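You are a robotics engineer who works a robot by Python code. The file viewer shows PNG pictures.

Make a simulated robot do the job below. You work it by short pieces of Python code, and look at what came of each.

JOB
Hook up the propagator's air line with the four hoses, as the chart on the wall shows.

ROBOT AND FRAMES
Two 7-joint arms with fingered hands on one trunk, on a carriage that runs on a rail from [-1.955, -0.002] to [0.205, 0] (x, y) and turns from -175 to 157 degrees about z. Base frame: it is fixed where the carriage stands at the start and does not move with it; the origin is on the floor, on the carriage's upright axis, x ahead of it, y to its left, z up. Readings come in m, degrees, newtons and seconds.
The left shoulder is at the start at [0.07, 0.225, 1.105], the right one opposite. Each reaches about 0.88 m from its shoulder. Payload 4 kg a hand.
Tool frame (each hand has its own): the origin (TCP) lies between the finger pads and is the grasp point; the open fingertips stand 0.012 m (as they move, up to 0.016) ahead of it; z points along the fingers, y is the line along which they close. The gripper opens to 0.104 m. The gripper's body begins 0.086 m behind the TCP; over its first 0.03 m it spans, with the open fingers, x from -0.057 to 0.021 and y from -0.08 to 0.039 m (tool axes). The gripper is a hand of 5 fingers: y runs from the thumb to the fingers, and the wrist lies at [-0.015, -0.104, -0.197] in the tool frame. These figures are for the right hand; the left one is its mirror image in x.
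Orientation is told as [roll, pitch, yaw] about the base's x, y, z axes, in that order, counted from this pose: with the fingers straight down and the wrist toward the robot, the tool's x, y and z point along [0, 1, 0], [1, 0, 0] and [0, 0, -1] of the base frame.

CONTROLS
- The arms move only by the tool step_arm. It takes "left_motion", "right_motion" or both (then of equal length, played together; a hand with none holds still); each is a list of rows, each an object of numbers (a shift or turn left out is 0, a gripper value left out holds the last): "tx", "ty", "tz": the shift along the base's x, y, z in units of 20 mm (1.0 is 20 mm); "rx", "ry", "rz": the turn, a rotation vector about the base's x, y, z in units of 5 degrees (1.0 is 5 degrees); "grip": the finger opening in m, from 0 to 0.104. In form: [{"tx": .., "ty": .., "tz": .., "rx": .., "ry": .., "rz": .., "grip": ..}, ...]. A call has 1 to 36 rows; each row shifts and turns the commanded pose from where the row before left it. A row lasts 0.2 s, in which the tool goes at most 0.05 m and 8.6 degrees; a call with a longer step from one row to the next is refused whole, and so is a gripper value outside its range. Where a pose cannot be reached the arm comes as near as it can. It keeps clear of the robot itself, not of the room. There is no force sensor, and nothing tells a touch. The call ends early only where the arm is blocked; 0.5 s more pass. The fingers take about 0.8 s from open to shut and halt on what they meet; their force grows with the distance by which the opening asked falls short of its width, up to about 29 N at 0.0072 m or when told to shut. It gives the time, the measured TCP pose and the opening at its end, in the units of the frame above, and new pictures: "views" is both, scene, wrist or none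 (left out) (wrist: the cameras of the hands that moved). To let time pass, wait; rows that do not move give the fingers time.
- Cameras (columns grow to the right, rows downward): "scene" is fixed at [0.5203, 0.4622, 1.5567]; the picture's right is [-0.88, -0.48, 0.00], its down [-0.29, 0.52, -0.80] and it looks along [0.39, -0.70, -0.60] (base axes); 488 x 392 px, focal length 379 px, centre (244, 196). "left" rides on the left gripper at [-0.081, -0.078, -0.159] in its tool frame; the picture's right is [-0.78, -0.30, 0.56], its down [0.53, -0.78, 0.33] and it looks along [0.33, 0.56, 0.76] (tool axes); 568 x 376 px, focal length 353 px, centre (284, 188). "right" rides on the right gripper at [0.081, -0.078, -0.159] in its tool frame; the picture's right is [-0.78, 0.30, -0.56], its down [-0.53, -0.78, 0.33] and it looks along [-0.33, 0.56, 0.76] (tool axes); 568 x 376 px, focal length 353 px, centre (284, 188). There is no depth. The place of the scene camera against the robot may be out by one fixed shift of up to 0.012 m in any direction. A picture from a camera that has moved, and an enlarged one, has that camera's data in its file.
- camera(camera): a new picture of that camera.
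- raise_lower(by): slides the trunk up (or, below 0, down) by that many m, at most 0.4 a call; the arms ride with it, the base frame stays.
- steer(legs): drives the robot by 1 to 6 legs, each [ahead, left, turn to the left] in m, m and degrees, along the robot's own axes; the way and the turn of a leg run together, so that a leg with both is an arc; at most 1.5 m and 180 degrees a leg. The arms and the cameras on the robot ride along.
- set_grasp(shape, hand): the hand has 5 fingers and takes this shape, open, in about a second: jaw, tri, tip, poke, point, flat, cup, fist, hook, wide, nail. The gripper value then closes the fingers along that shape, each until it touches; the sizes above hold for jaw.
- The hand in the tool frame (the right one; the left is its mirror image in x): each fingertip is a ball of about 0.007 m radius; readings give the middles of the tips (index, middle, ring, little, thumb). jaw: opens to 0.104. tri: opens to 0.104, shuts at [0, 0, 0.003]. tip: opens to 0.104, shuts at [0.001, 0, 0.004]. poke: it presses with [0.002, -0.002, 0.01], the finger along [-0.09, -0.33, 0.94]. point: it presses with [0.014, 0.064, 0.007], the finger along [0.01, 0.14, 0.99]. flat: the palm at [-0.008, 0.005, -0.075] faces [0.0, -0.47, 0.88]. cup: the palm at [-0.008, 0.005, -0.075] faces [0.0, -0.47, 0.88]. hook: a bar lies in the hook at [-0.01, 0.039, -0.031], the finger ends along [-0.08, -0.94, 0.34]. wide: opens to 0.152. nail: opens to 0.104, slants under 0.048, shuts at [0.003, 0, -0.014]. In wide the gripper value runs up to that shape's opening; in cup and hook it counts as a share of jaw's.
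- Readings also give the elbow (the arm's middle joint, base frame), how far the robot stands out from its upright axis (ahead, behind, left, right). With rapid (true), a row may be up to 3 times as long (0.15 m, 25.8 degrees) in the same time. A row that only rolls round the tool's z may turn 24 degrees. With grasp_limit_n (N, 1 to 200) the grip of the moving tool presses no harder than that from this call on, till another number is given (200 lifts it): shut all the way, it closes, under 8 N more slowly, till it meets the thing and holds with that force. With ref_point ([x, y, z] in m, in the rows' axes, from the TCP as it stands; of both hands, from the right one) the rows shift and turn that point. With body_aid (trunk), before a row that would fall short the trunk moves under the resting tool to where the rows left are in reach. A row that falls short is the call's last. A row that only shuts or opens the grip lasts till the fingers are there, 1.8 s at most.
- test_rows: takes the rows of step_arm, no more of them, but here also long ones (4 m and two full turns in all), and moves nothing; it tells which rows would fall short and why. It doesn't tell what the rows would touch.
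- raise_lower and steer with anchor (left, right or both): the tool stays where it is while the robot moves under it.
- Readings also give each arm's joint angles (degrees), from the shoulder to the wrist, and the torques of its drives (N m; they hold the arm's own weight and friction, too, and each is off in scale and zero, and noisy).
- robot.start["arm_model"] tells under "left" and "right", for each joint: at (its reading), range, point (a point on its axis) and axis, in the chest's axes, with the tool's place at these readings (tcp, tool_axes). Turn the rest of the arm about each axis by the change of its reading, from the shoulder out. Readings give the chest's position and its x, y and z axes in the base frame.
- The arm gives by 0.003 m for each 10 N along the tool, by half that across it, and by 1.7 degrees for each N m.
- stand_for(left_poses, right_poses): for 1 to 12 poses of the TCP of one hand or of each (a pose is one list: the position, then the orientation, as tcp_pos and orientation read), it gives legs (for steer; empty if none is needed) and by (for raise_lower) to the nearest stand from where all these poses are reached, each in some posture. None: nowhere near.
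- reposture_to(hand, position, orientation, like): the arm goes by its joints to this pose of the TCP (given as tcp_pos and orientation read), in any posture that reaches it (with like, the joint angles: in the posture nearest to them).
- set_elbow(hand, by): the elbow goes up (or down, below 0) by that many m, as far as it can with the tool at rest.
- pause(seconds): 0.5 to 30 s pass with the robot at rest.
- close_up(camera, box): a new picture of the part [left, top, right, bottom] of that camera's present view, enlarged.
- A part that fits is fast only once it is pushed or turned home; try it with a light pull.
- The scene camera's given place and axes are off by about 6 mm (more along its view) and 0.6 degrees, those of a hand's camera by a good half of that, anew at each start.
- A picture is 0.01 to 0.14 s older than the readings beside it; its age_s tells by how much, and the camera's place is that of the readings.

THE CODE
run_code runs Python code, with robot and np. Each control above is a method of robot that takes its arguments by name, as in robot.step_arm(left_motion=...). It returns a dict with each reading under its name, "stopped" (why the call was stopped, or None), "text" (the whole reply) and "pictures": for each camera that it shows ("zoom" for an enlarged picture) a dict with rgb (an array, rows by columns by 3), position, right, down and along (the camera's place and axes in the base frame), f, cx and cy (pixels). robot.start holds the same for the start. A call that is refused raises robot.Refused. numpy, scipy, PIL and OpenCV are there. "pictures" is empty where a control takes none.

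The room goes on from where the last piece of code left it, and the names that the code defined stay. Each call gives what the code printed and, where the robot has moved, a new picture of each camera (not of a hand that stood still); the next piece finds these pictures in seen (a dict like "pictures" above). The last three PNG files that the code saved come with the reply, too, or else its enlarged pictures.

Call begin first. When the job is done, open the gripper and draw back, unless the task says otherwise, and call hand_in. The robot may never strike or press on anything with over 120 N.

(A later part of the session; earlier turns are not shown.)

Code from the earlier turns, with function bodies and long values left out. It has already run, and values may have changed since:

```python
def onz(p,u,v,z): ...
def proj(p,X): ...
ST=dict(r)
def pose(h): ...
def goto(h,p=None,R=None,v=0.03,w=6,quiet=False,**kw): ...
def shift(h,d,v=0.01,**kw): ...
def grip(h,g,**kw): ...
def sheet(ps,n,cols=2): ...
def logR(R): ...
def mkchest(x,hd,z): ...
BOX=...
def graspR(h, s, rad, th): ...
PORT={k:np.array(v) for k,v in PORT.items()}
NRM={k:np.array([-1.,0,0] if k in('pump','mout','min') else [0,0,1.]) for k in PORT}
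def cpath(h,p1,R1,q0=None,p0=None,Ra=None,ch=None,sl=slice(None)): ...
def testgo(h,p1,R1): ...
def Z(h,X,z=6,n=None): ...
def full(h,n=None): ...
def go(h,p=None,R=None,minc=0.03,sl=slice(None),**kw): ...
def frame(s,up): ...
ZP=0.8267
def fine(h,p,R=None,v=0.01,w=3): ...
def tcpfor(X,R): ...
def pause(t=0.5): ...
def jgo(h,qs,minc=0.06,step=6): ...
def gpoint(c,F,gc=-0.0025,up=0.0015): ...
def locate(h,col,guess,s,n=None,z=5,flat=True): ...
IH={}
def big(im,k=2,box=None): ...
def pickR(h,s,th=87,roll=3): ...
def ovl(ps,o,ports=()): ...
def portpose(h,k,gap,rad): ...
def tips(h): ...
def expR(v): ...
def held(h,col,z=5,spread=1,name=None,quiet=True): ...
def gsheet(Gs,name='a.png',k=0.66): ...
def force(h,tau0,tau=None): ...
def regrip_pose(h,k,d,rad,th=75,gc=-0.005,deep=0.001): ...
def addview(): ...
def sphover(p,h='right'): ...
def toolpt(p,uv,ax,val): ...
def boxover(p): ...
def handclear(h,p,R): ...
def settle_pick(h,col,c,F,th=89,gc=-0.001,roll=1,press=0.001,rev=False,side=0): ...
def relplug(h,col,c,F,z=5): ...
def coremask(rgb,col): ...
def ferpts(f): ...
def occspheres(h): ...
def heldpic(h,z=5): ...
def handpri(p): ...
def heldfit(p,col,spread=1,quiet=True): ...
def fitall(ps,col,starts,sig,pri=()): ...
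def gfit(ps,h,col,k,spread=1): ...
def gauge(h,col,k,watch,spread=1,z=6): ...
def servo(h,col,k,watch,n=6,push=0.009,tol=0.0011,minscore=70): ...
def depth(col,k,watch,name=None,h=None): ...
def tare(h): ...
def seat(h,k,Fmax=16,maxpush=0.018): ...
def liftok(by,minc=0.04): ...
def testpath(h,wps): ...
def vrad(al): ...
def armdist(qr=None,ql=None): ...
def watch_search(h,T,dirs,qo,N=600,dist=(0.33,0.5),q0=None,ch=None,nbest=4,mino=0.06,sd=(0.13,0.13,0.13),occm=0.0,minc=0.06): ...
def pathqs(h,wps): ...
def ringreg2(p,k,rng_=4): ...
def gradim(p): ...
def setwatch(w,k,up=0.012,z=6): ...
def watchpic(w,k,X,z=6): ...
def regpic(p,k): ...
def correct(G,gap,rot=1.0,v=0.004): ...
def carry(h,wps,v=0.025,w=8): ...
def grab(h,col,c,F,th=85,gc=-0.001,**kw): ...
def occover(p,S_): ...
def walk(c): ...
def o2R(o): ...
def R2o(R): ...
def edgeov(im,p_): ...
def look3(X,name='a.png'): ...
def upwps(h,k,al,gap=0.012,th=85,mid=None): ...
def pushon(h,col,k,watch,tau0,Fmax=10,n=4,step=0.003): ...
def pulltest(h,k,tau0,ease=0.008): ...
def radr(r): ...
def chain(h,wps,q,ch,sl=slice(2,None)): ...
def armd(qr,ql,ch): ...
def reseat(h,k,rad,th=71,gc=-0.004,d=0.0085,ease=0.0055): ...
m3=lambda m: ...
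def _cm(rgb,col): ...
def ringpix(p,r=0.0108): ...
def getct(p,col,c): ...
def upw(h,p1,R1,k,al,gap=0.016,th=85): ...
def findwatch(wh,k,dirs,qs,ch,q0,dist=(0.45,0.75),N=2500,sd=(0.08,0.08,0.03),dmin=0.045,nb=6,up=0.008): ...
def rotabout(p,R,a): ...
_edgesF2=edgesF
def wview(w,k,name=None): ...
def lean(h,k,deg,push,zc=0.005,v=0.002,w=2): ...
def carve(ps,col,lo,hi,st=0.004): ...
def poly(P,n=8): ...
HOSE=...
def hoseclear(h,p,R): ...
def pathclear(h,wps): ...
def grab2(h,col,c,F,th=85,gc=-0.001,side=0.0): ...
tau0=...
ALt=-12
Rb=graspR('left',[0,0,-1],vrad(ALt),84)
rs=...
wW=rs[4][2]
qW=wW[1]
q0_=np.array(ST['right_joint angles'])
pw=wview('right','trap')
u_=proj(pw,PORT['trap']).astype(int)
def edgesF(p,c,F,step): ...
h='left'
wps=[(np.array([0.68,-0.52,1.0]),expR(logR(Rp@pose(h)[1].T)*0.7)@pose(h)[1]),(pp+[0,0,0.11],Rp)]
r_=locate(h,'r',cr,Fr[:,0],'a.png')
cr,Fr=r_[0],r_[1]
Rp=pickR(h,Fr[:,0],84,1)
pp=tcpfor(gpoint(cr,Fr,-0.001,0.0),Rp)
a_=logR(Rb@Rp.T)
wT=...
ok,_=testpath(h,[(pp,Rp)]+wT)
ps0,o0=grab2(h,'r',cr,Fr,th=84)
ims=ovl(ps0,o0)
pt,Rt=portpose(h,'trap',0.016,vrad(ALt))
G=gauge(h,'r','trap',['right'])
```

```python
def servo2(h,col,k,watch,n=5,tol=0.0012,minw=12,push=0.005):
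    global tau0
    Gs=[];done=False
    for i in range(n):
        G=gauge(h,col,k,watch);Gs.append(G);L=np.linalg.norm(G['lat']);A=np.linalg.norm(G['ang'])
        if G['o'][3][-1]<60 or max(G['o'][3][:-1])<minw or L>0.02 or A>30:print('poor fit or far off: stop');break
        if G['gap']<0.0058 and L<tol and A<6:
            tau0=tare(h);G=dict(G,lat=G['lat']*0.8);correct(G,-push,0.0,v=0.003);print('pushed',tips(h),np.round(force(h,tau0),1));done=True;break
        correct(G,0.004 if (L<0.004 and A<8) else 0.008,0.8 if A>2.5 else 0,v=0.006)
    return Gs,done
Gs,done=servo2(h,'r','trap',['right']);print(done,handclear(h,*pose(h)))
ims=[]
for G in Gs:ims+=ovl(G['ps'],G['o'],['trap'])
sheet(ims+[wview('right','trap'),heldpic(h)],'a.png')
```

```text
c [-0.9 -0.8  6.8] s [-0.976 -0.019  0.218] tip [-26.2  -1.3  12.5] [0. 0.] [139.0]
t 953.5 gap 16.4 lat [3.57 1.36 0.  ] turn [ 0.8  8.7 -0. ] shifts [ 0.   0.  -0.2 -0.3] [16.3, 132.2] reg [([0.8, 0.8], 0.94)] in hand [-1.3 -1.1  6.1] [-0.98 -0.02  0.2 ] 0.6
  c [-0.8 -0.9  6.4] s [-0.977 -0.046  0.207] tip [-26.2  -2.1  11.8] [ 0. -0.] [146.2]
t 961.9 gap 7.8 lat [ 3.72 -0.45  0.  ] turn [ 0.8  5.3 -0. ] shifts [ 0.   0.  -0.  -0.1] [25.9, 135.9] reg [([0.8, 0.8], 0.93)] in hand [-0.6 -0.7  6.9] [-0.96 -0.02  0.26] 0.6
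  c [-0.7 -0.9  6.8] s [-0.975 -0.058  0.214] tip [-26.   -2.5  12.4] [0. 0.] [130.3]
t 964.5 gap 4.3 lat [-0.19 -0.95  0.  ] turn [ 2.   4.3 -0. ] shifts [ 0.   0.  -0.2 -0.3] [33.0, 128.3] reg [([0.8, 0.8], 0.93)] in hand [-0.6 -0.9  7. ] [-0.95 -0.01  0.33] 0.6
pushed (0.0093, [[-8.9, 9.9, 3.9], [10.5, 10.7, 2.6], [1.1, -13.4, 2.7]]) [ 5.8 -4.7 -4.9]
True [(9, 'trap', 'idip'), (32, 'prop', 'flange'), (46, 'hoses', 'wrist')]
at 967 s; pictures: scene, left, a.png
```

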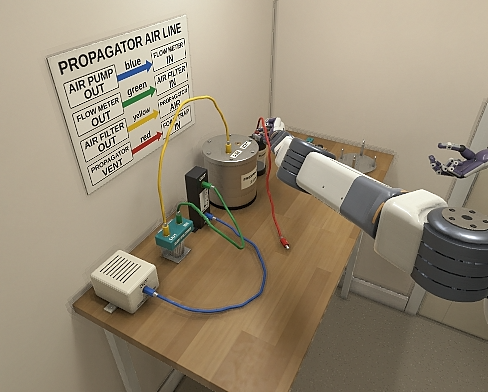

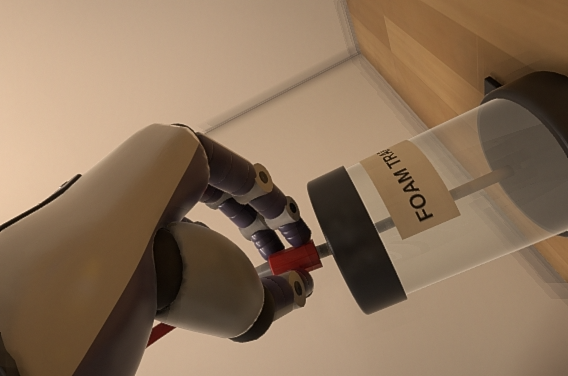

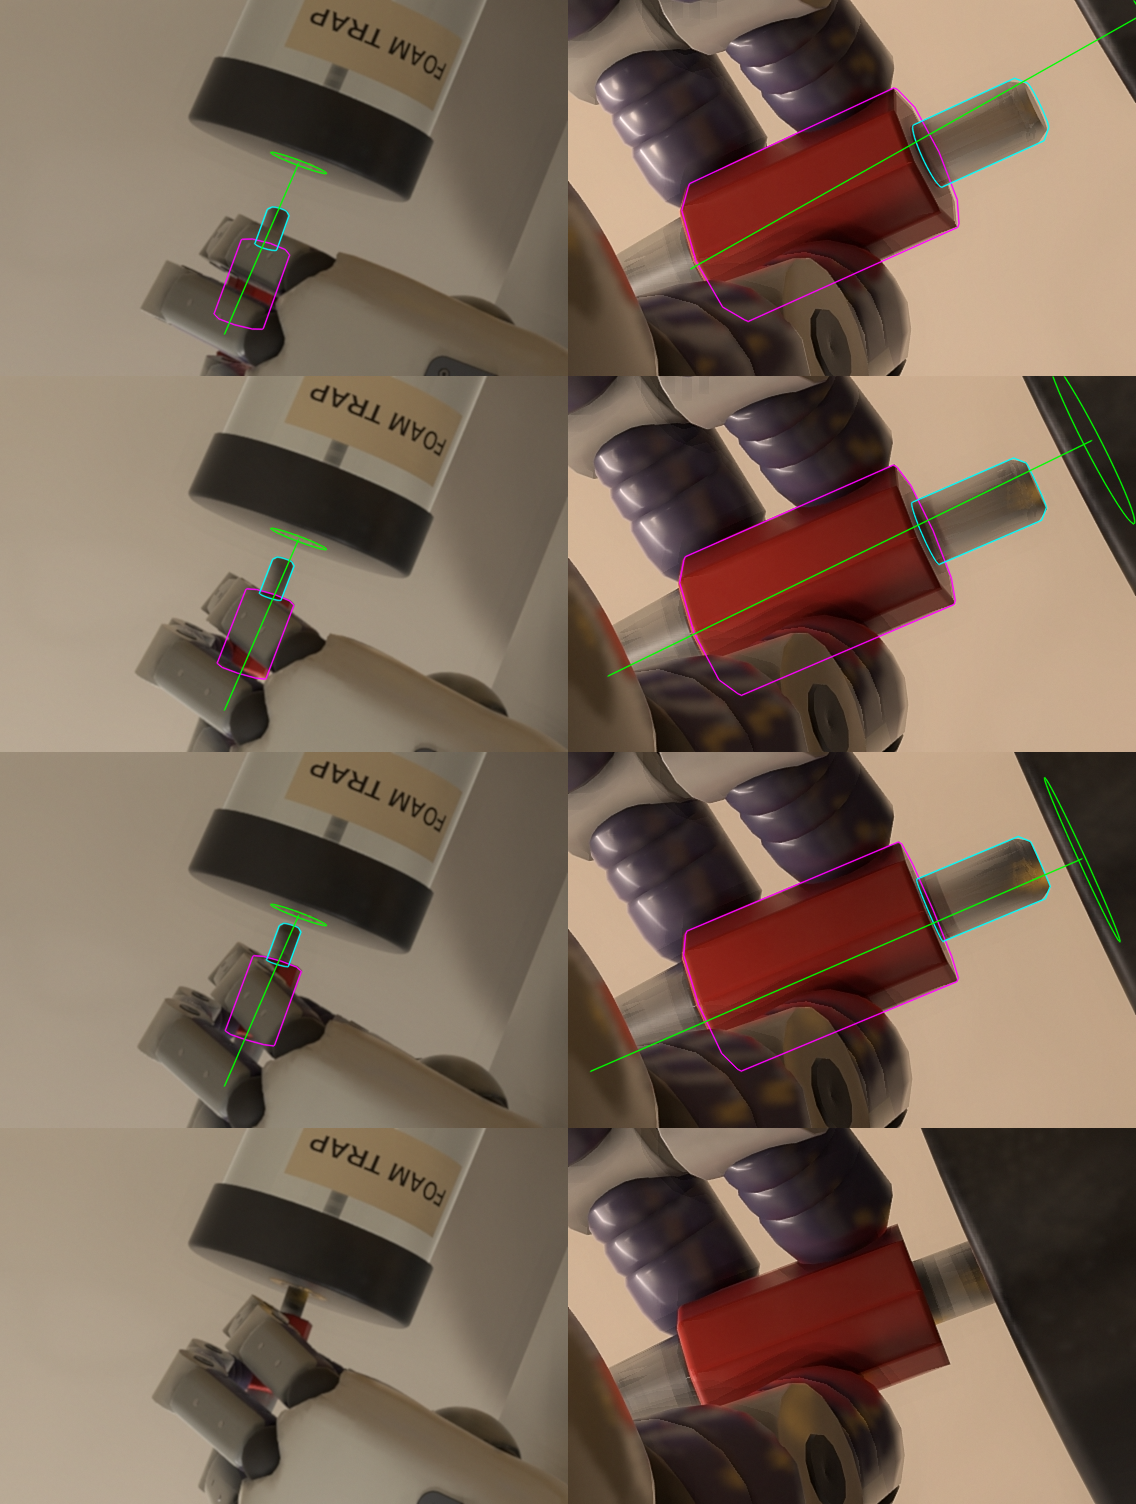

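```python
G=gauge(h,'r','trap',['right']);print(np.round(force(h,tau0),1));gsheet([G],k=1)
```

```text
c [ 0.2 -1.2  6.8] s [-0.925 -0.019  0.38 ] tip [-23.8  -1.7  16.7] [0. 0.] [111.0]
t 967.2 gap -2.9 lat [ 0.62 -0.06  0.  ] turn [ 1.6  7.2 -0. ] shifts [ 0.   0.  -0.1 -0.5] [20.7, 108.9] reg [([0.7, 0.3], 0.94)] in hand [ 0.2 -1.2  6.8] [-0.93 -0.02  0.37] 0.5
[ 5.8 -4.7 -4.9]
at 967 s; pictures: a.png
```

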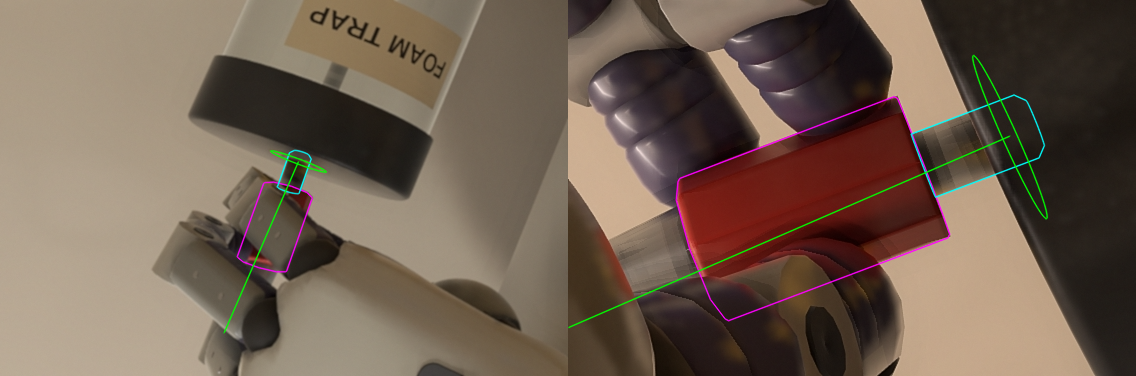

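```python
Gs=[]
for i in range(4):
    d_=np.cross(np.radians(G['ang']),NRM['trap']*0.026)*0.8;d_=np.clip(d_,-0.003,0.003)
    shift(h,d_+[0,0,-0.003],0.003);Fo=force(h,tau0);G=gauge(h,'r','trap',['right']);Gs.append(G);print('   F',np.round(Fo,1),tips(h),handclear(h,*pose(h))[0])
    if -Fo[2]>9 or G['gap']<-0.0115 or np.linalg.norm(G['lat'])>0.003:break
gsheet(Gs,k=0.9)
```

```text
c [ 0.4 -1.4  6.3] s [-0.945 -0.051  0.323] tip [-24.2  -2.7  14.7] [0. 0.] [95.9]
t 967.9 gap -4.2 lat [1.08 0.12 0.  ] turn [-1.   3.7  0. ] shifts [-0.   0.   0.1 -0. ] [16.6, 94.2] reg [([0.6, -0.4], 0.93)] in hand [ 0.7 -1.   7. ] [-0.95 -0.06  0.31] 0.6
   F [ 5.2 -1.8 -5.4] (0.0093, [[-8.9, 9.9, 3.9], [9.7, 11.0, 3.9], [2.2, -14.6, 3.7]]) (8, 'trap', 'idip')
  c [ 0.7 -1.2  6.3] s [-0.965 -0.077  0.249] tip [-24.4  -3.3  12.8] [ 0. -0.] [90.4]
t 968.9 gap -6.6 lat [0.64 0.52 0.  ] turn [-2.1  1.7  0. ] shifts [ 0.  -0.  -0.4  0.1] [14.8, 84.2] reg [([0.6, -1.0], 0.93)] in hand [ 0.8 -1.2  6.5] [-0.96 -0.07  0.27] 0.5
   F [ 1.9  3.2 -5.9] (0.0092, [[-9.3, 9.5, 2.9], [9.7, 11.0, 3.9], [2.2, -14.6, 3.7]]) (6, 'trap', 'idip')
  c [ 0.3 -1.5  6.3] s [-0.971 -0.083  0.223] tip [-25.   -3.7  12.1] [0. 0.] [83.9]
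t 969.5 gap -7.5 lat [1.1  0.17 0.  ] turn [-0.9  2.6  0. ] shifts [ 0.  -0.  -0.3  0.1] [9.5, 76.6] reg [([0.5, -1.5], 0.91)] in hand [ 0.7 -1.   7.5] [-0.96 -0.06  0.29] 0.8
   F [ 2.1  3.9 -8.4] (0.0077, [[-9.2, 9.1, 4.3], [9.7, 11.0, 3.9], [2.2, -14.6, 3.7]]) (5, 'trap', 'idip')
  c [ 0.4 -1.4  6.4] s [-0.977 -0.072  0.202] tip [-25.   -3.3  11.6] [0. 0.] [82.6]
t 970.1 gap -8.3 lat [0.92 0.04 0.  ] turn [-1.1  0.6  0. ] shifts [ 0.  -0.  -0.6  0.1] [11.9, 74.9] reg [([0.4, -1.7], 0.91)] in hand [ 0.2 -1.4  6.6] [-0.97 -0.05  0.25] 0.5
   F [  8.1  -1.3 -11.3] (0.0077, [[-9.2, 9.1, 4.3], [9.7, 11.0, 3.9], [2.2, -14.6, 3.7]]) (5, 'trap', 'idip')
at 970 s; pictures: scene, left, a.png
```

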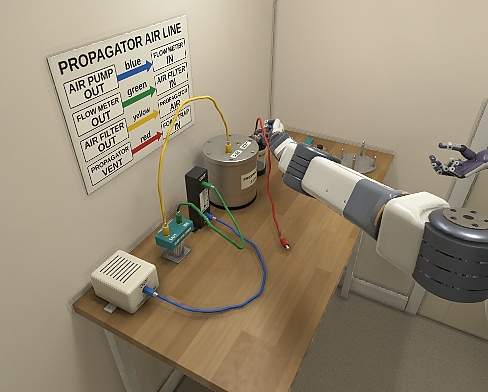

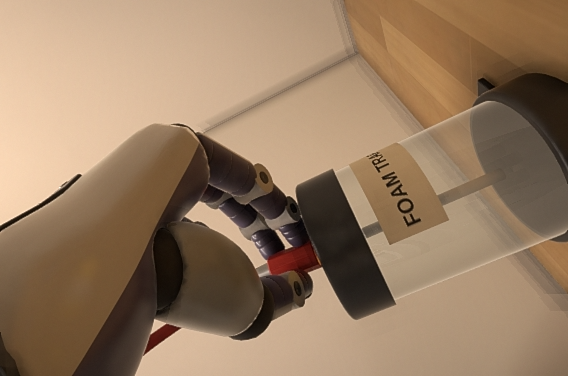

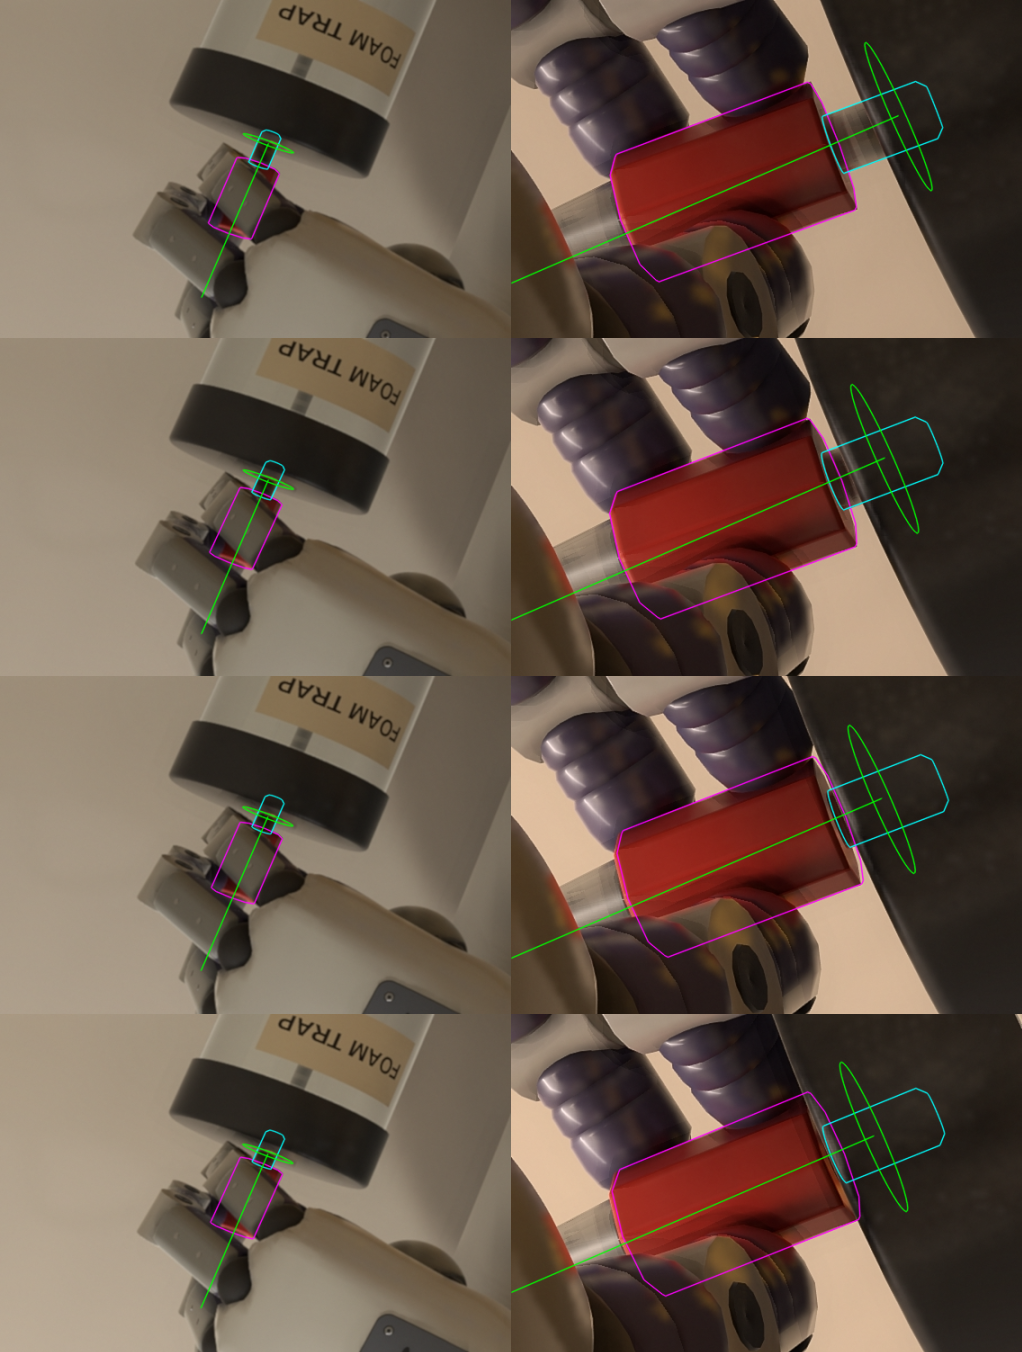

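```python
print(testgo(h,*regrip_pose(h,'trap',0.013,vrad(ALt),67,gc=-0.004))[0],cpath(h,*regrip_pose(h,'trap',0.013,vrad(ALt),67,gc=-0.004),sl=slice(19,None)))
reseat(h,'trap',vrad(ALt),th=67,gc=-0.004,ease=0.007)
depth('r','trap',['right','left'],'a.png',h=h);print(ST['left_joint angles'])
```

```text
True (array([  82.7,   32.4, -126.5,   24.4,    4.9,   -6. ,   46.7]), np.float64(0.0026), 20, (0.026, 'prop', 'flange'))
opening 0.0284 [[-0.0092, 0.02, 0.0038], [0.0082, 0.02, 0.0047], [0.025, -0.0069, -0.0585], [0.0365, -0.0093, -0.0631], [0.0007, -0.0215, 0.0028]]
[(9, 'trap', 'idip'), (28, 'prop', 'flange'), (30, 'hoses', 'wrist')] [(4, 'trap', 'idip'), (26, 'prop', 'flange'), (30, 'hoses', 'wrist')]
left fine err mm [0.5 0.5 0.1] deg [-0.  -0.4 -0.3]
trap depth mm 8.0 tilt [ 1.8 -1.8  0. ] [6.0, 53.1] [8.2, 8.2, 8.2] [([0.9, 0.7], 0.93), (0.19, 0.26)]
[84.5, 34.1, -127.0, 28.3, 2.7, -7.5, 48.3]
at 974 s; pictures: scene, left, a.png
```

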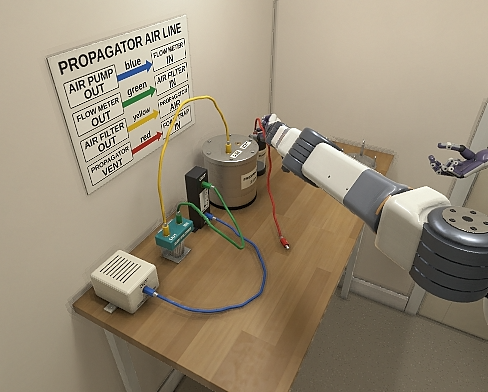

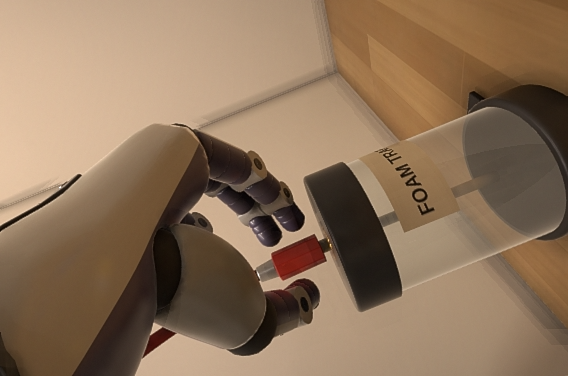

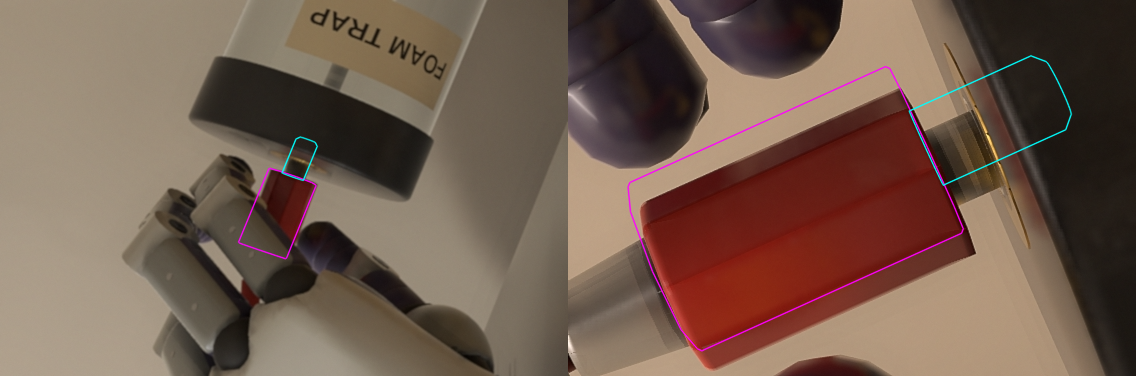

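```python
seat(h,'trap',maxpush=0.021)
shift(h,vrad(ALt)*0.03+[0,-0.003,0.01],0.006)
depth('r','trap',['right','left'],'a.png',h=h)
```

```text
opening 0.011 [[-0.0086, 0.0104, 0.0032], [0.0078, 0.0103, 0.0035], [0.0252, -0.0067, -0.0578], [0.0363, -0.0085, -0.0652], [0.0003, -0.0145, 0.0028]]
  push 3.0 moved 0.3 F along 5.5 [ 5.3 -4.6 -5.5]
  push 6.0 moved 1.2 F along 11.5 [  8.7  -6.4 -11.5]
  push 9.0 moved 1.6 F along 13.4 [  8.1  -5.4 -13.4]
  push 12.0 moved 3.0 F along 8.8 [-6.8 11.2 -8.8]
  push 15.0 moved 6.7 F along 10.7 [ -5.3  10.3 -10.7]
  push 18.0 moved 6.7 F along 18.0 [  6.8  -3.  -18. ]
  hold 18.0 moved 6.8 F along 13.3 [ -3.7   8.6 -13.3]
  ease 10.7 moved 6.2 F along 9.2 [ 2.8  0.2 -9.2]
  pull 8.7 moved 5.9 F along 2.0 [-7.7  9.9 -2. ]
  pull 6.7 moved 4.4 F along -0.3 [-6.7  8.   0.3]
  pull 4.7 moved 4.2 F along -1.1 [-7.7 10.1  1.1]
  pull 2.7 moved 4.3 F along -0.9 [-3.4  4.8  0.9]
  rest 5.7 moved 4.2 F along 0.3 [-7.3  9.8 -0.3]
(0.0081, [[-7.9, 11.3, 3.7], [8.7, 8.8, 4.3], [-1.4, -13.1, 3.4]])
opening 0.0304 [[-0.0084, 0.0224, 0.0034], [0.0092, 0.0216, 0.0043], [0.0247, -0.0062, -0.0565], [0.0368, -0.0077, -0.0628], [-0.0002, -0.0224, 0.0033]]
trap depth mm 12.7 tilt [ 0.3 -0.7  0. ] [6.1, 95.4] [12.7, 9.6, 9.1] [([0.8, 0.5], 0.93), (0.19, 0.11)]
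at 988 s; pictures: scene, left, a.png
```

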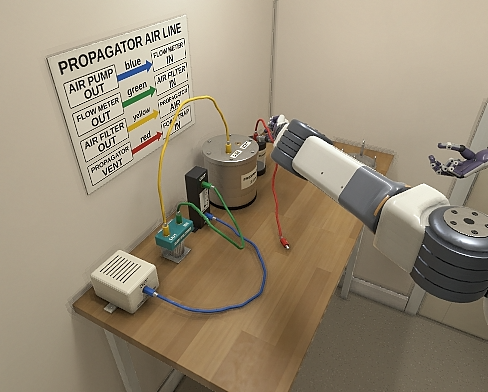

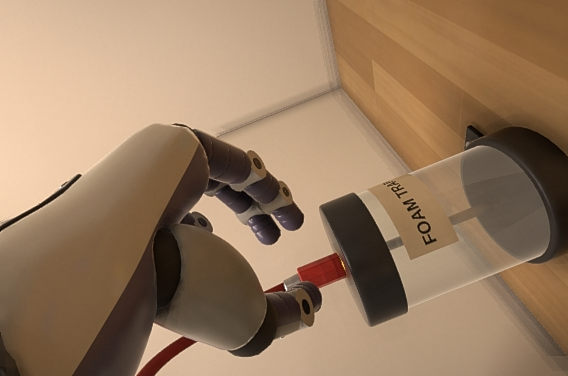

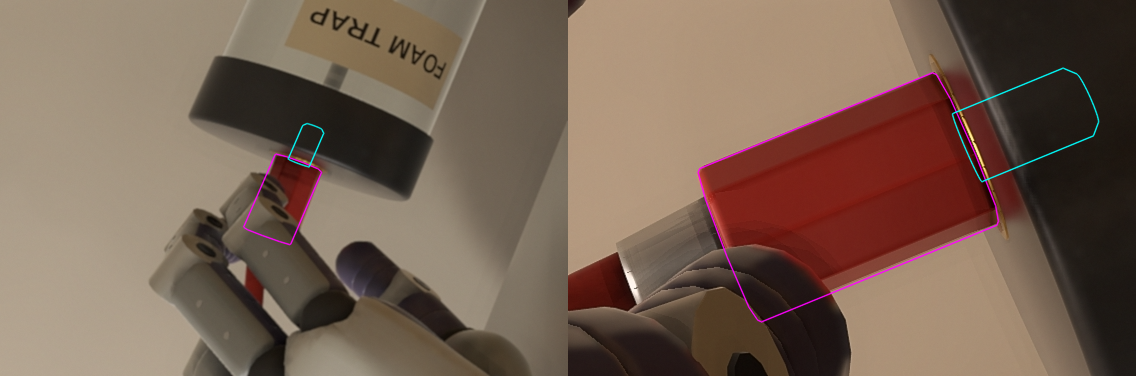

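```python
def tug(h,k,rad,th=67,dist=0.004):
    n=NRM[k];pr_,Rr=regrip_pose(h,k,0.0125,rad,th,gc=-0.003);fine(h,pr_,Rr,v=0.005);pause(0.5);t0=tare(h);grip(h,0.0,grasp_limit_n=18);x0=pose(h)[0]@n
    for j in range(int(round(dist/0.002))):
        shift(h,n*0.002,0.002);print('pull',2*(j+1),'moved',round((pose(h)[0]@n-x0)*1000,1),'F',round(force(h,t0)@n,1))
    shift(h,-n*(dist+0.004),0.003);print('back',round(force(h,t0)@n,1));shift(h,n*0.004,0.003);grip(h,0.028,grasp_limit_n=200);pause(0.5)
tug(h,'trap',vrad(ALt))
shift(h,vrad(ALt)*0.03+[0,-0.003,0.01],0.006)
depth('r','trap',['right','left'],'a.png',h=h)
```

```text
left fine err mm [-0.2  0.1  0.5] deg [ 0.1  0.1 -0.1]
opening 0.0105 [[-0.0088, 0.0106, 0.0041], [0.009, 0.01, 0.0026], [0.0255, -0.0075, -0.0583], [0.0355, -0.0076, -0.0639], [-0.0004, -0.0132, 0.0015]]
pull 2 moved -0.2 F 4.6
pull 4 moved 0.5 F 8.2
back -5.6
opening 0.0307 [[-0.0082, 0.0225, 0.0037], [0.009, 0.0207, 0.0046], [0.0245, -0.0066, -0.056], [0.0367, -0.008, -0.0631], [0.0006, -0.0221, 0.0024]]
trap depth mm 13.3 tilt [-0.4  0.4  0. ] [19.1, 95.5] [13.3, 10.9, 13.3] [([0.7, 0.3], 0.95), (0.16, 0.0)]
at 998 s; pictures: scene, a.png
```

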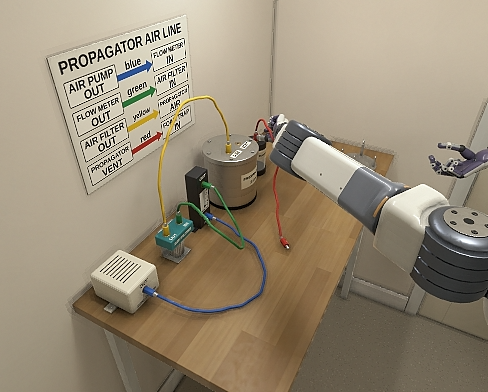

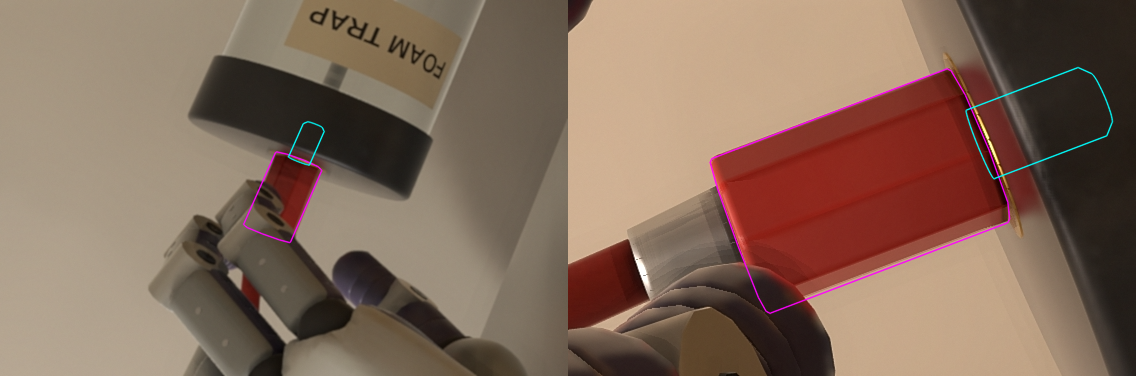

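```python
tp,R_=pose(h)
wps=[(tp+[-0.05,-0.02,0.005],R_),(tp+[-0.13,-0.05,0.02],R_)]
print(testpath(h,wps),pathclear(h,[(tp,R_)]+wps),[armdist(ql=q) for q in pathqs(h,wps)[::3]]);carry(h,wps,v=0.012)
sheet([Z('scene',[0.92,-0.48,0.95],3),Z('right',[0.92,-0.5,0.95],2.2),full('left')],'a.png')
```

```text
reach True 
    [  88.2   39.6 -117.5   52.2   11.2  -26.1   30.6] 0.0013 26 (0.037, 'trap', 'tip')
    [  86.4   37.2 -107.4   61.2   13.2  -39.3   21.9] 0.0013 33 (0.079, 'trap', 'tip')
(True, 0.037) [((194, 'g', 'wrist'), (17, 'trap', 'idip')), ((238, 'g', 'wrist'), (54, 'trap', 'tip'))] [0.31, 0.31, 0.31, 0.31, 0.286, 0.255]
  [0.9473, -0.5961, 0.9749] [  91.   38. -125.   53.   11.  -26.   37.] (0.089, 'ghose', 'fore') (0.0304, [[-8.2, 22.5, 3.7], [7.9, 21.1, 4.4], [0.6, -22.1, 2.4]])
  [0.8662, -0.6247, 0.9898] [  94.   34. -123.   62.   16.  -38.   33.] (0.134, 'ghose', 'fore') (0.0304, [[-8.2, 22.5, 3.7], [7.9, 21.1, 4.4], [0.6, -22.1, 2.4]])
at 1001 s; pictures: scene, left, a.png
```

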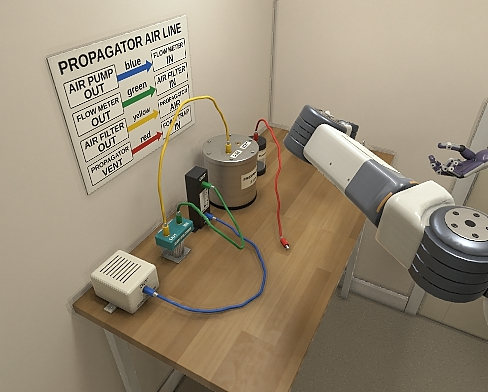

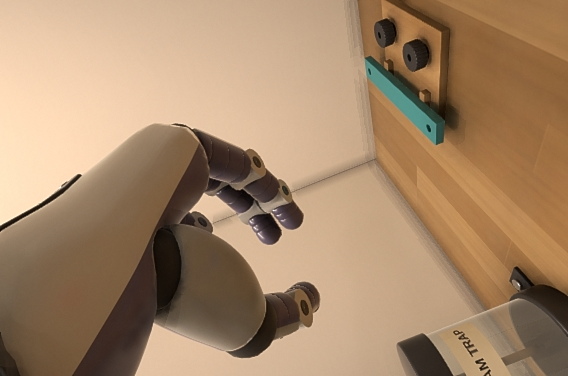

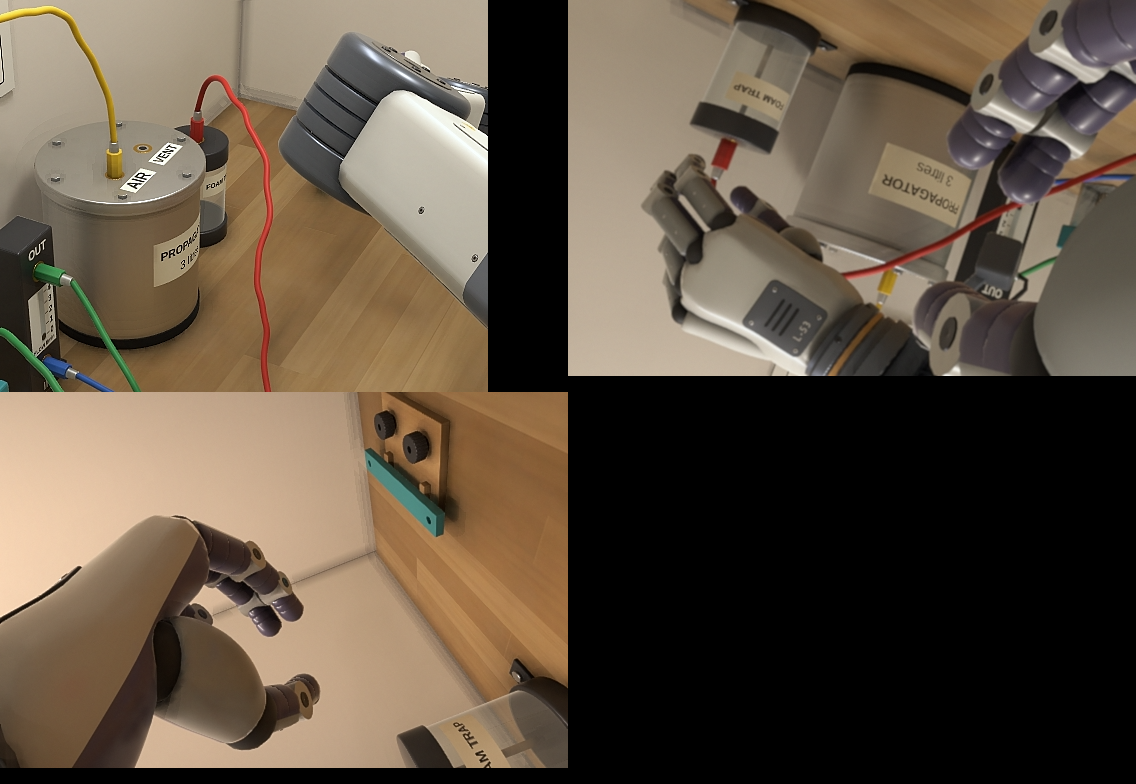

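```python
pS=full('scene');rL_=locate('scene','r',onz(pS,284,243,ZP),[-0.6,0.8,0],'a.png');cr,Fr=rL_[0],frame(rL_[1][:,0],[0,0,1])
HOSE['y']=poly([(1.0144,-0.3784,1.0),(1.0144,-0.3784,1.08),(1.02,-0.36,1.15)])
ALv=0;Rp=pickR('right',Fr[:,0],84,1);pp=tcpfor(gpoint(cr,Fr,-0.001,0.0),Rp)
Rb=graspR('right',[0,0,-1],vrad(ALv),84);pb=PORT['vent']+[0,0,0.049];a_=logR(Rb@Rp.T)
wV=[(pp+[0,-0.005,0.08],expR(a_*0.12)@Rp),(np.array([0.79,-0.30,1.04]),expR(a_*0.55)@Rp),(np.array([0.86,-0.38,1.09]),expR(a_*0.9)@Rp),(np.array([0.955,-0.44,1.07]),Rb),(pb,Rb)]
BOX.pop('hoses',None);BOX.pop('ghose',None)
print(pathclear('right',[(pp,Rp)]+wV));print(hoseclear('right',*regrip_pose('right','vent',0.0125,vrad(ALv),64)))
for hd in(12,24):
    ch=mkchest(0.2,hd,1.206);qs=chain('right',[(pp,Rp)]+wV,[70,50,-85,90,90,-45,-20],ch)
    rs=findwatch('left','vent',[[-0.48,0.87,0.11]],qs,ch,[60,20,-60,60,-50,60,-55],dist=(0.45,0.7),N=2000,sd=(0.06,0.04,0.015),dmin=0.06)
```

```text
scene r c [ 0.7778 -0.2765  0.8267] s [-0.7506  0.6607  0.0004] roll -7.5 (0.83, 0.006) rel tcp 
[((77, 'g', 'mpip'), (8, 'table', 'mdip')), ((92, 'g', 'mpip'), (90, 'table', 'idip')), ((147, 'y', 'mdip'), (119, 'prop', 'idip')), ((63, 'y', 'mdip'), (52, 'prop', 'idip')), ((21, 'y', 'mpip'), (31, 'prop', 'idip'))]
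(18, 'y', 'mpip')
  start [ 53.  76. -77.  91. 110. -36. -37.] 0.0 53
    [ 57.   83.9 -72.7 103.5 100.6 -36.4 -32.9] 0.0 41 (0.04, 'table', 'tip')
    [ 59.1  99.1 -68.3 120.4  85.9 -18.4 -46.9] 0.0 24 (0.113, 'table', 'tip')
    [ 118.3   99.9 -123.6  101.8  158.2  -20.  -155.1] 0.0 6 (0.123, 'prop', 'tip')
    [  20.4   67.7   -8.1   68.4  143.7  -43.1 -164.7] 0.0991 2 (0.055, 'prop', 'ipip')
    [  41.4   52.9   -8.3   47.2  123.4  -54.9 -165.2] 0.0 7 (0.031, 'prop', 'ipip')
{'ik': 433, 'arm/scene': 27}
1.47 0.068 [ 58.   4. -73.  76. -75.  33. -76.] [ 0.7516 -0.1649  1.0156] [-126.   61.  -37.] [-0.42  0.9   0.12] 0.5 (0.119, 'table', 'lmcp')
1.53 0.069 [ 63.   5. -81.  79. -89.  25. -62.] [ 0.7591 -0.1663  1.0023] [-112.   59.  -19.] [-0.44  0.89  0.13] 0.5 (0.111, 'table', 'lmcp')
1.56 0.097 [ 51.  10. -71.  86. -79.  24. -82.] [ 0.7305 -0.1369  1.0173] [-127.   51.  -33.] [-0.46  0.88  0.09] 0.55 (0.111, 'table', 'lmcp')
1.56 0.083 [  52.    6.  -71.   77.  -85.   25. -105.] [ 0.7524 -0.1482  0.9756] [-97.  35. -14.] [-0.48  0.87  0.11] 0.52 (0.085, 'table', 'lmcp')
1.59 0.092 [ 69.  12. -88.  92. -94.  18. -24.] [ 0.7351 -0.1455  1.0345] [-160.   71.  -56.] [-0.46  0.88  0.11] 0.54 (0.147, 'table', 'lmcp')
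1.6 0.064 [ 62.  -1. -66.  71. -55.  34. -47.] [ 0.7993 -0.1698  1.1202] [ 147.   50. -107.] [-0.37  0.92  0.12] 0.49 (0.192, 'table', 'fore')
  start [ 54.  93. -89.  97. 129. -26. -52.] 0.0 35
    [ 56.6 103.4 -82.6 108.6 116.4 -26.2 -44.9] 0.0 35 (0.04, 'table', 'tip')
    [ 71.  119.5 -85.1 124.2 105.8 -14.  -67.1] 0.0 20 (0.113, 'table', 'tip')
    [ 127.3  124.  -115.5  104.6  126.   -34.4 -132. ] 0.0 23 (0.123, 'prop', 'tip')
    [ 162.6  118.2 -138.9   72.5  132.4  -50.  -158.8] 0.0 7 (0.055, 'prop', 'ipip')
    [ 168.   107.9 -145.    58.5  157.   -48.  -170. ] 0.1495 2 (0.078, 'prop', 'ipip')
{'ik': 984}
1.44 0.069 [ 63.  -7. -78.  76. -66.  29. -42.] [ 0.741  -0.1602  1.0837] [155.  60. -98.] [-0.46  0.88  0.1 ] 0.53 (0.188, 'table', 'imcp')
1.5 0.097 [ 61.  -3. -84.  79. -86.  25. -58.] [ 0.7285 -0.1437  1.0044] [-128.   64.  -29.] [-0.48  0.87  0.09] 0.55 (0.112, 'table', 'lmcp')
1.5 0.081 [ 66. -10. -73.  73. -55.  23. -24.] [ 0.7873 -0.1505  1.1525] [ 128.   37. -112.] [-0.46  0.88  0.12] 0.52 (0.224, 'table', 'fore')
1.51 0.08 [ 59.  -9. -76.  67. -72.  35. -75.] [ 0.752  -0.1534  1.0182] [-136.   64.  -40.] [-0.43  0.9   0.1 ] 0.52 (0.123, 'table', 'lmcp')
1.54 0.119 [ 58.   0. -82.  81. -89.  26. -71.] [ 0.7211 -0.1224  0.9913] [-111.   55.  -16.] [-0.48  0.87  0.1 ] 0.56 (0.098, 'table', 'lmcp')
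1.55 0.094 [ 64.  -2. -85.  85. -83.  22. -44.] [ 0.7136 -0.1469  1.0499] [-154.   66.  -51.] [-0.49  0.86  0.12] 0.56 (0.156, 'table', 'lmcp')
at 1001 s; pictures: a.png
```

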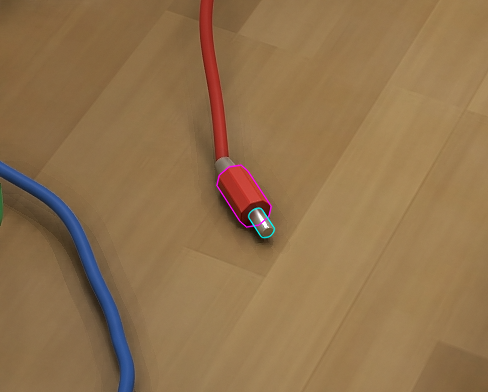

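```python
def mkV(Rp,pp,al):
    Rb=graspR('right',[0,0,-1],vrad(al),84);Rm=graspR('right',[0,0,-1],vrad(-25),86);a_=logR(Rm@Rp.T)
    return [(pp+[0,0.0,0.07],expR(a_*0.15)@Rp),(np.array([0.79,-0.26,0.98]),expR(a_*0.6)@Rp),(np.array([0.85,-0.30,1.05]),Rm),(np.array([0.94,-0.43,1.065]),Rb),(pb,Rb)]
for hd in(-8,2,12):
  for z in(1.206,1.28):
    print(hd,z);ch=mkchest(0.2,hd,z);wV=mkV(Rp,pp,-3);qs=chain('right',[(pp,Rp)]+wV+[regrip_pose('right','vent',0.0125,vrad(-3),64)],[75,50,-95,90,90,-40,-20],ch)
```

```text
-8 1.206
  start [ 66.  44. -82.  75. 104. -46. -38.] 0.0 60
    [ 72.3  50.9 -84.   91.3  86.9 -42.9 -24.7] 0.0 53 (0.048, 'table', 'tip')
    [ 67.8  54.5 -79.8 115.   26.4 -43.9  -0.7] 0.0 29 (0.096, 'table', 'tip')
    [ 56.7  53.8 -70.2 108.5 -16.5 -31.6  -0.3] 0.0 29 (0.133, 'prop', 'tip')
    [ 69.7  50.2 -72.3  60.6 -13.6  33.1   2.3] 0.0 41 (0.056, 'prop', 'ipip')
    [ 77.9  21.3 -70.6   5.1 -15.4  58.6  -5. ] 0.0027 3 (0.031, 'prop', 'ipip')
    [ 81.1  20.1 -69.4   4.  -37.2  61.3  19.9] 0.1407 2 (0.012, 'prop', 'ipip')
-8 1.28
  start [ 58.  39. -80.  65. 105. -43. -47.] 0.0 59
    [ 64.9  47.8 -84.7  85.4  85.5 -36.2 -29.3] 0.0 59 (0.048, 'table', 'tip')
    [ 55.3  51.8 -76.4 109.8  15.  -39.    1.4] 0.0 34 (0.096, 'table', 'tip')
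    [ 42.5  48.9 -62.2 102.1 -31.8 -26.7   5.1] 0.0 34 (0.133, 'prop', 'tip')
    [ 52.4  41.3 -45.5  53.4 -35.5  40.    4.2] 0.0 47 (0.056, 'prop', 'ipip')
    [ 61.   25.8 -36.7  26.9 -45.5  51.4  -1.8] 0.0257 19 (0.037, 'prop', 'ipip')
    [ 64.   24.3 -34.2  26.9 -70.9  55.5  26.5] 0.0399 25 (0.016, 'prop', 'ipip')
2 1.206
  start [ 63.  60. -82.  84. 106. -41. -36.] 0.0 58
    [ 69.1  67.1 -82.9  99.8  86.1 -39.6 -21.5] 0.0 44 (0.048, 'table', 'tip')
    [ 63.3  70.2 -77.3 122.7  22.4 -43.5   6. ] 0.0 21 (0.096, 'table', 'tip')
    [ 52.7  69.8 -69.8 116.1 -23.7 -35.4  11.9] 0.0 21 (0.133, 'prop', 'tip')
    [ 40.5  58.7 -29.3  70.6 -43.7  36.3  20.4] 0.0 33 (0.056, 'prop', 'ipip')
    [ 57.9  43.6 -32.9  40.3 -48.1  48.4  10.7] 0.0 38 (0.031, 'prop', 'ipip')
    [ 69.3  42.3 -47.2  30.8 -57.6  55.5  32.2] 0.0 29 (0.013, 'prop', 'ipip')
2 1.28
  start [ 54.  55. -80.  75. 108. -37. -45.] 0.0 56
    [ 61.5  63.4 -84.4  94.   84.1 -31.4 -24.6] 0.0 50 (0.048, 'table', 'tip')
    [ 49.4  66.5 -73.6 117.2   8.2 -39.1  12. ] 0.0 27 (0.096, 'table', 'tip')
    [ 38.3  64.5 -63.3 109.5 -40.3 -33.8  20.8] 0.0 27 (0.133, 'prop', 'tip')
    [ 30.6  43.6  -6.8  64.2 -62.5  46.6  17.9] 0.0 39 (0.056, 'prop', 'ipip')
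    [ 55.1  33.6 -11.4  26.3 -63.8  57.1   0. ] 0.0 24 (0.031, 'prop', 'ipip')
    [ 68.3  32.2 -24.4  10.6 -73.3  61.3  16.5] 0.0 9 (0.013, 'prop', 'ipip')
12 1.206
  start [ 59.  76. -84.  91. 112. -35. -38.] 0.0 52
    [ 65.2  83.4 -82.9 106.5  88.2 -34.  -21.1] 0.0 38 (0.048, 'table', 'tip')
    [ 60.3  86.9 -78.8 129.   16.  -40.4  16.4] 0.0 15 (0.096, 'table', 'tip')
    [ 53.3  86.7 -77.  122.2 -33.1 -40.   28.1] 0.0 15 (0.133, 'prop', 'tip')
    [  63.6   84.7  -79.3   77.  -161.9  -31.7  161.2] 0.0 2 (0.056, 'prop', 'ipip')
    [  82.9   68.7 -105.4   51.9 -153.8  -41.9  160.7] 0.0 3 (0.031, 'prop', 'ipip')
    [ 106.5   59.2 -145.    47.2 -145.7  -46.1  170. ] 0.0657 2 (0.022, 'prop', 'ipip')
12 1.28
  start [ 49.  70. -81.  83. 117. -30. -48.] 0.0 47
    [ 57.3  78.6 -85.3 100.6  85.5 -24.5 -22.6] 0.0 43 (0.048, 'table', 'tip')
    [ 45.3  81.9 -75.7 123.2  -2.7 -38.2  28.9] 0.0 21 (0.096, 'table', 'tip')
    [ 38.3  80.7 -72.  115.3 -47.9 -43.5  37.8] 0.0 21 (0.133, 'prop', 'tip')
    [  54.1   79.7  -79.1   71.  -149.4  -36.8  146.7] 0.0 15 (0.056, 'prop', 'ipip')
    [  69.7   62.7  -99.7   42.4 -147.2  -47.8  153.3] 0.0 13 (0.031, 'prop', 'ipip')
    [  90.6   54.6 -145.    37.5 -134.   -51.2  170. ] 0.0195 2 (0.018, 'prop', 'ipip')
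at 1001 s; pictures: none, as the robot has not moved
```

```python
def mkV(Rp,pp,al):
    Rb=graspR('right',[0,0,-1],vrad(al),84);a_=logR(Rb@Rp.T)
    return [(pp+[0,-0.005,0.08],expR(a_*0.08)@Rp),(np.array([0.80,-0.34,1.02]),graspR('right',[0,0,-1],vrad(-22),30)),(np.array([0.87,-0.42,1.07]),graspR('right',[0,0,-1],vrad(al),55)),(np.array([0.95,-0.44,1.065]),Rb),(pb,Rb)]
for hd in(8,16,24):
  for q0_ in([60,70,-83,88,-70,38,143],[100,60,-125,88,-50,40,130]):
    print(hd);ch=mkchest(0.2,hd,1.206);wV=mkV(Rp,pp,-3);qs=chain('right',[(pp,Rp)]+wV+[regrip_pose('right','vent',0.0125,vrad(-3),64)],q0_,ch)
```

```text
8
  start [ 61.  70. -84.  89. -71.  37. 143.] 0.0 29
    [ 67.7  76.5 -81.5  99.  -78.4  40.8 149.1] 0.0 23 (0.04, 'table', 'tip')
    [ 73.7  85.8 -74.1 106.7 -85.4  44.  128. ] 0.0 26 (0.115, 'table', 'tip')
    [ 69.6  85.5 -69.8  85.8 -45.9  40.7  59.3] 0.0 40 (0.108, 'prop', 'tip')
    [ 51.5  74.9 -58.   70.5  -3.   32.8  -4.3] 0.0 60 (0.051, 'prop', 'ipip')
    [ 61.2  60.4 -61.1  48.2 -12.1  41.   -1.1] 0.0 46 (0.031, 'prop', 'ipip')
    [ 74.5  58.  -77.3  41.2 -27.   47.   26.9] 0.0 39 (0.013, 'prop', 'ipip')
8
  start [  84.   68. -114.   89.  -57.   30.  137.] 0.0 33
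    [  90.6   76.  -108.7   99.   -71.9   35.2  146.8] 0.0 25 (0.04, 'table', 'tip')
    [ 92.7  85.9 -94.2 106.7 -84.2  42.6 127.8] 0.0 27 (0.115, 'table', 'tip')
    [ 85.   85.8 -86.4  85.8 -43.6  39.8  58. ] 0.0 40 (0.108, 'prop', 'tip')
    [ 62.9  76.2 -73.6  70.5   6.6  32.9 -10.3] 0.0 60 (0.051, 'prop', 'ipip')
    [ 67.8  61.7 -74.9  48.2   0.1  40.6  -6.7] 0.0 46 (0.031, 'prop', 'ipip')
    [ 79.9  58.3 -89.9  41.2 -16.4  45.9  23. ] 0.0 39 (0.013, 'prop', 'ipip')
16
  start [ 54.  82. -82.  94. -65.  32. 139.] 0.0 33
    [ 59.3  89.6 -77.2 103.6 -73.2  36.  145.9] 0.0 26 (0.04, 'table', 'tip')
    [ 63.5 100.4 -68.7 110.6 -78.7  38.2 124.1] 0.0 29 (0.115, 'table', 'tip')
    [ 74.8  99.  -79.3  89.2 -37.   39.2  52.8] 0.0 36 (0.108, 'prop', 'tip')
    [ 79.8  89.2 -98.7  74.6  23.1  35.4 -21.4] 0.0 48 (0.051, 'prop', 'ipip')
    [ 76.4  75.7 -96.3  55.   22.2  41.2 -18.2] 0.0 50 (0.031, 'prop', 'ipip')
    [  85.9   72.5 -103.4   49.4   -4.8   43.5   17.6] 0.0 44 (0.013, 'prop', 'ipip')
16
  start [  81.   81. -112.   94.  -58.   29.  136.] 0.0 35
    [  83.8   89.6 -101.9  103.6  -73.    35.8  145.8] 0.0 26 (0.04, 'table', 'tip')
    [ 85.1  99.6 -87.1 110.6 -82.   42.1 125.2] 0.0 29 (0.115, 'table', 'tip')
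    [ 90.2  98.8 -92.   89.2 -41.8  40.8  55.8] 0.0 36 (0.108, 'prop', 'tip')
    [  90.8   89.2 -109.9   74.6   23.5   35.5  -21.6] 0.0 37 (0.051, 'prop', 'ipip')
    [  83.1   75.3 -106.2   55.    27.4   42.   -20.6] 0.0 39 (0.031, 'prop', 'ipip')
    [  90.2   72.1 -110.5   49.4   -0.3   43.4   15.6] 0.0 37 (0.013, 'prop', 'ipip')
24
  start [ 47.  93. -82.  97. -50.  26. 128.] 0.0 44
    [ 46.  103.  -73.2 106.8 -58.1  27.3 134.4] 0.0 37 (0.04, 'table', 'tip')
    [ 50.8 116.2 -67.4 113.1 -60.7  27.1 110.8] 0.0 31 (0.115, 'table', 'tip')
    [ 83.6 111.3 -88.3  90.9 -35.3  41.4  50.1] 0.0 31 (0.108, 'prop', 'tip')
    [ 115.1  104.6 -124.9   76.7    4.2   36.    -9.6] 0.0 22 (0.051, 'prop', 'ipip')
    [ 105.9   87.2 -132.9   58.8   32.7   44.2  -24. ] 0.0 14 (0.031, 'prop', 'ipip')
    [  97.4   85.1 -117.6   54.    -0.5   43.8   14.5] 0.0 21 (0.013, 'prop', 'ipip')
24
  start [  80.   94. -113.   97.  -54.   28.  131.] 0.0 34
    [ 75.6 102.4 -97.  106.8 -68.   33.4 140.5] 0.0 31 (0.04, 'table', 'tip')
    [ 75.5 113.4 -82.2 113.1 -74.4  37.6 118.9] 0.0 31 (0.115, 'table', 'tip')
    [ 95.5 111.5 -94.8  90.9 -43.4  44.3  55.3] 0.0 33 (0.108, 'prop', 'tip')
    [ 124.9  106.6 -129.9   76.7   -4.9   36.    -3.5] 0.0 17 (0.051, 'prop', 'ipip')
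    [ 109.5   87.  -137.    58.8   33.4   44.3  -24.3] 0.0 6 (0.031, 'prop', 'ipip')
    [  99.2   85.  -119.8   54.     0.    43.8   14.3] 0.0 17 (0.013, 'prop', 'ipip')
at 1001 s; pictures: none, as the robot has not moved
```

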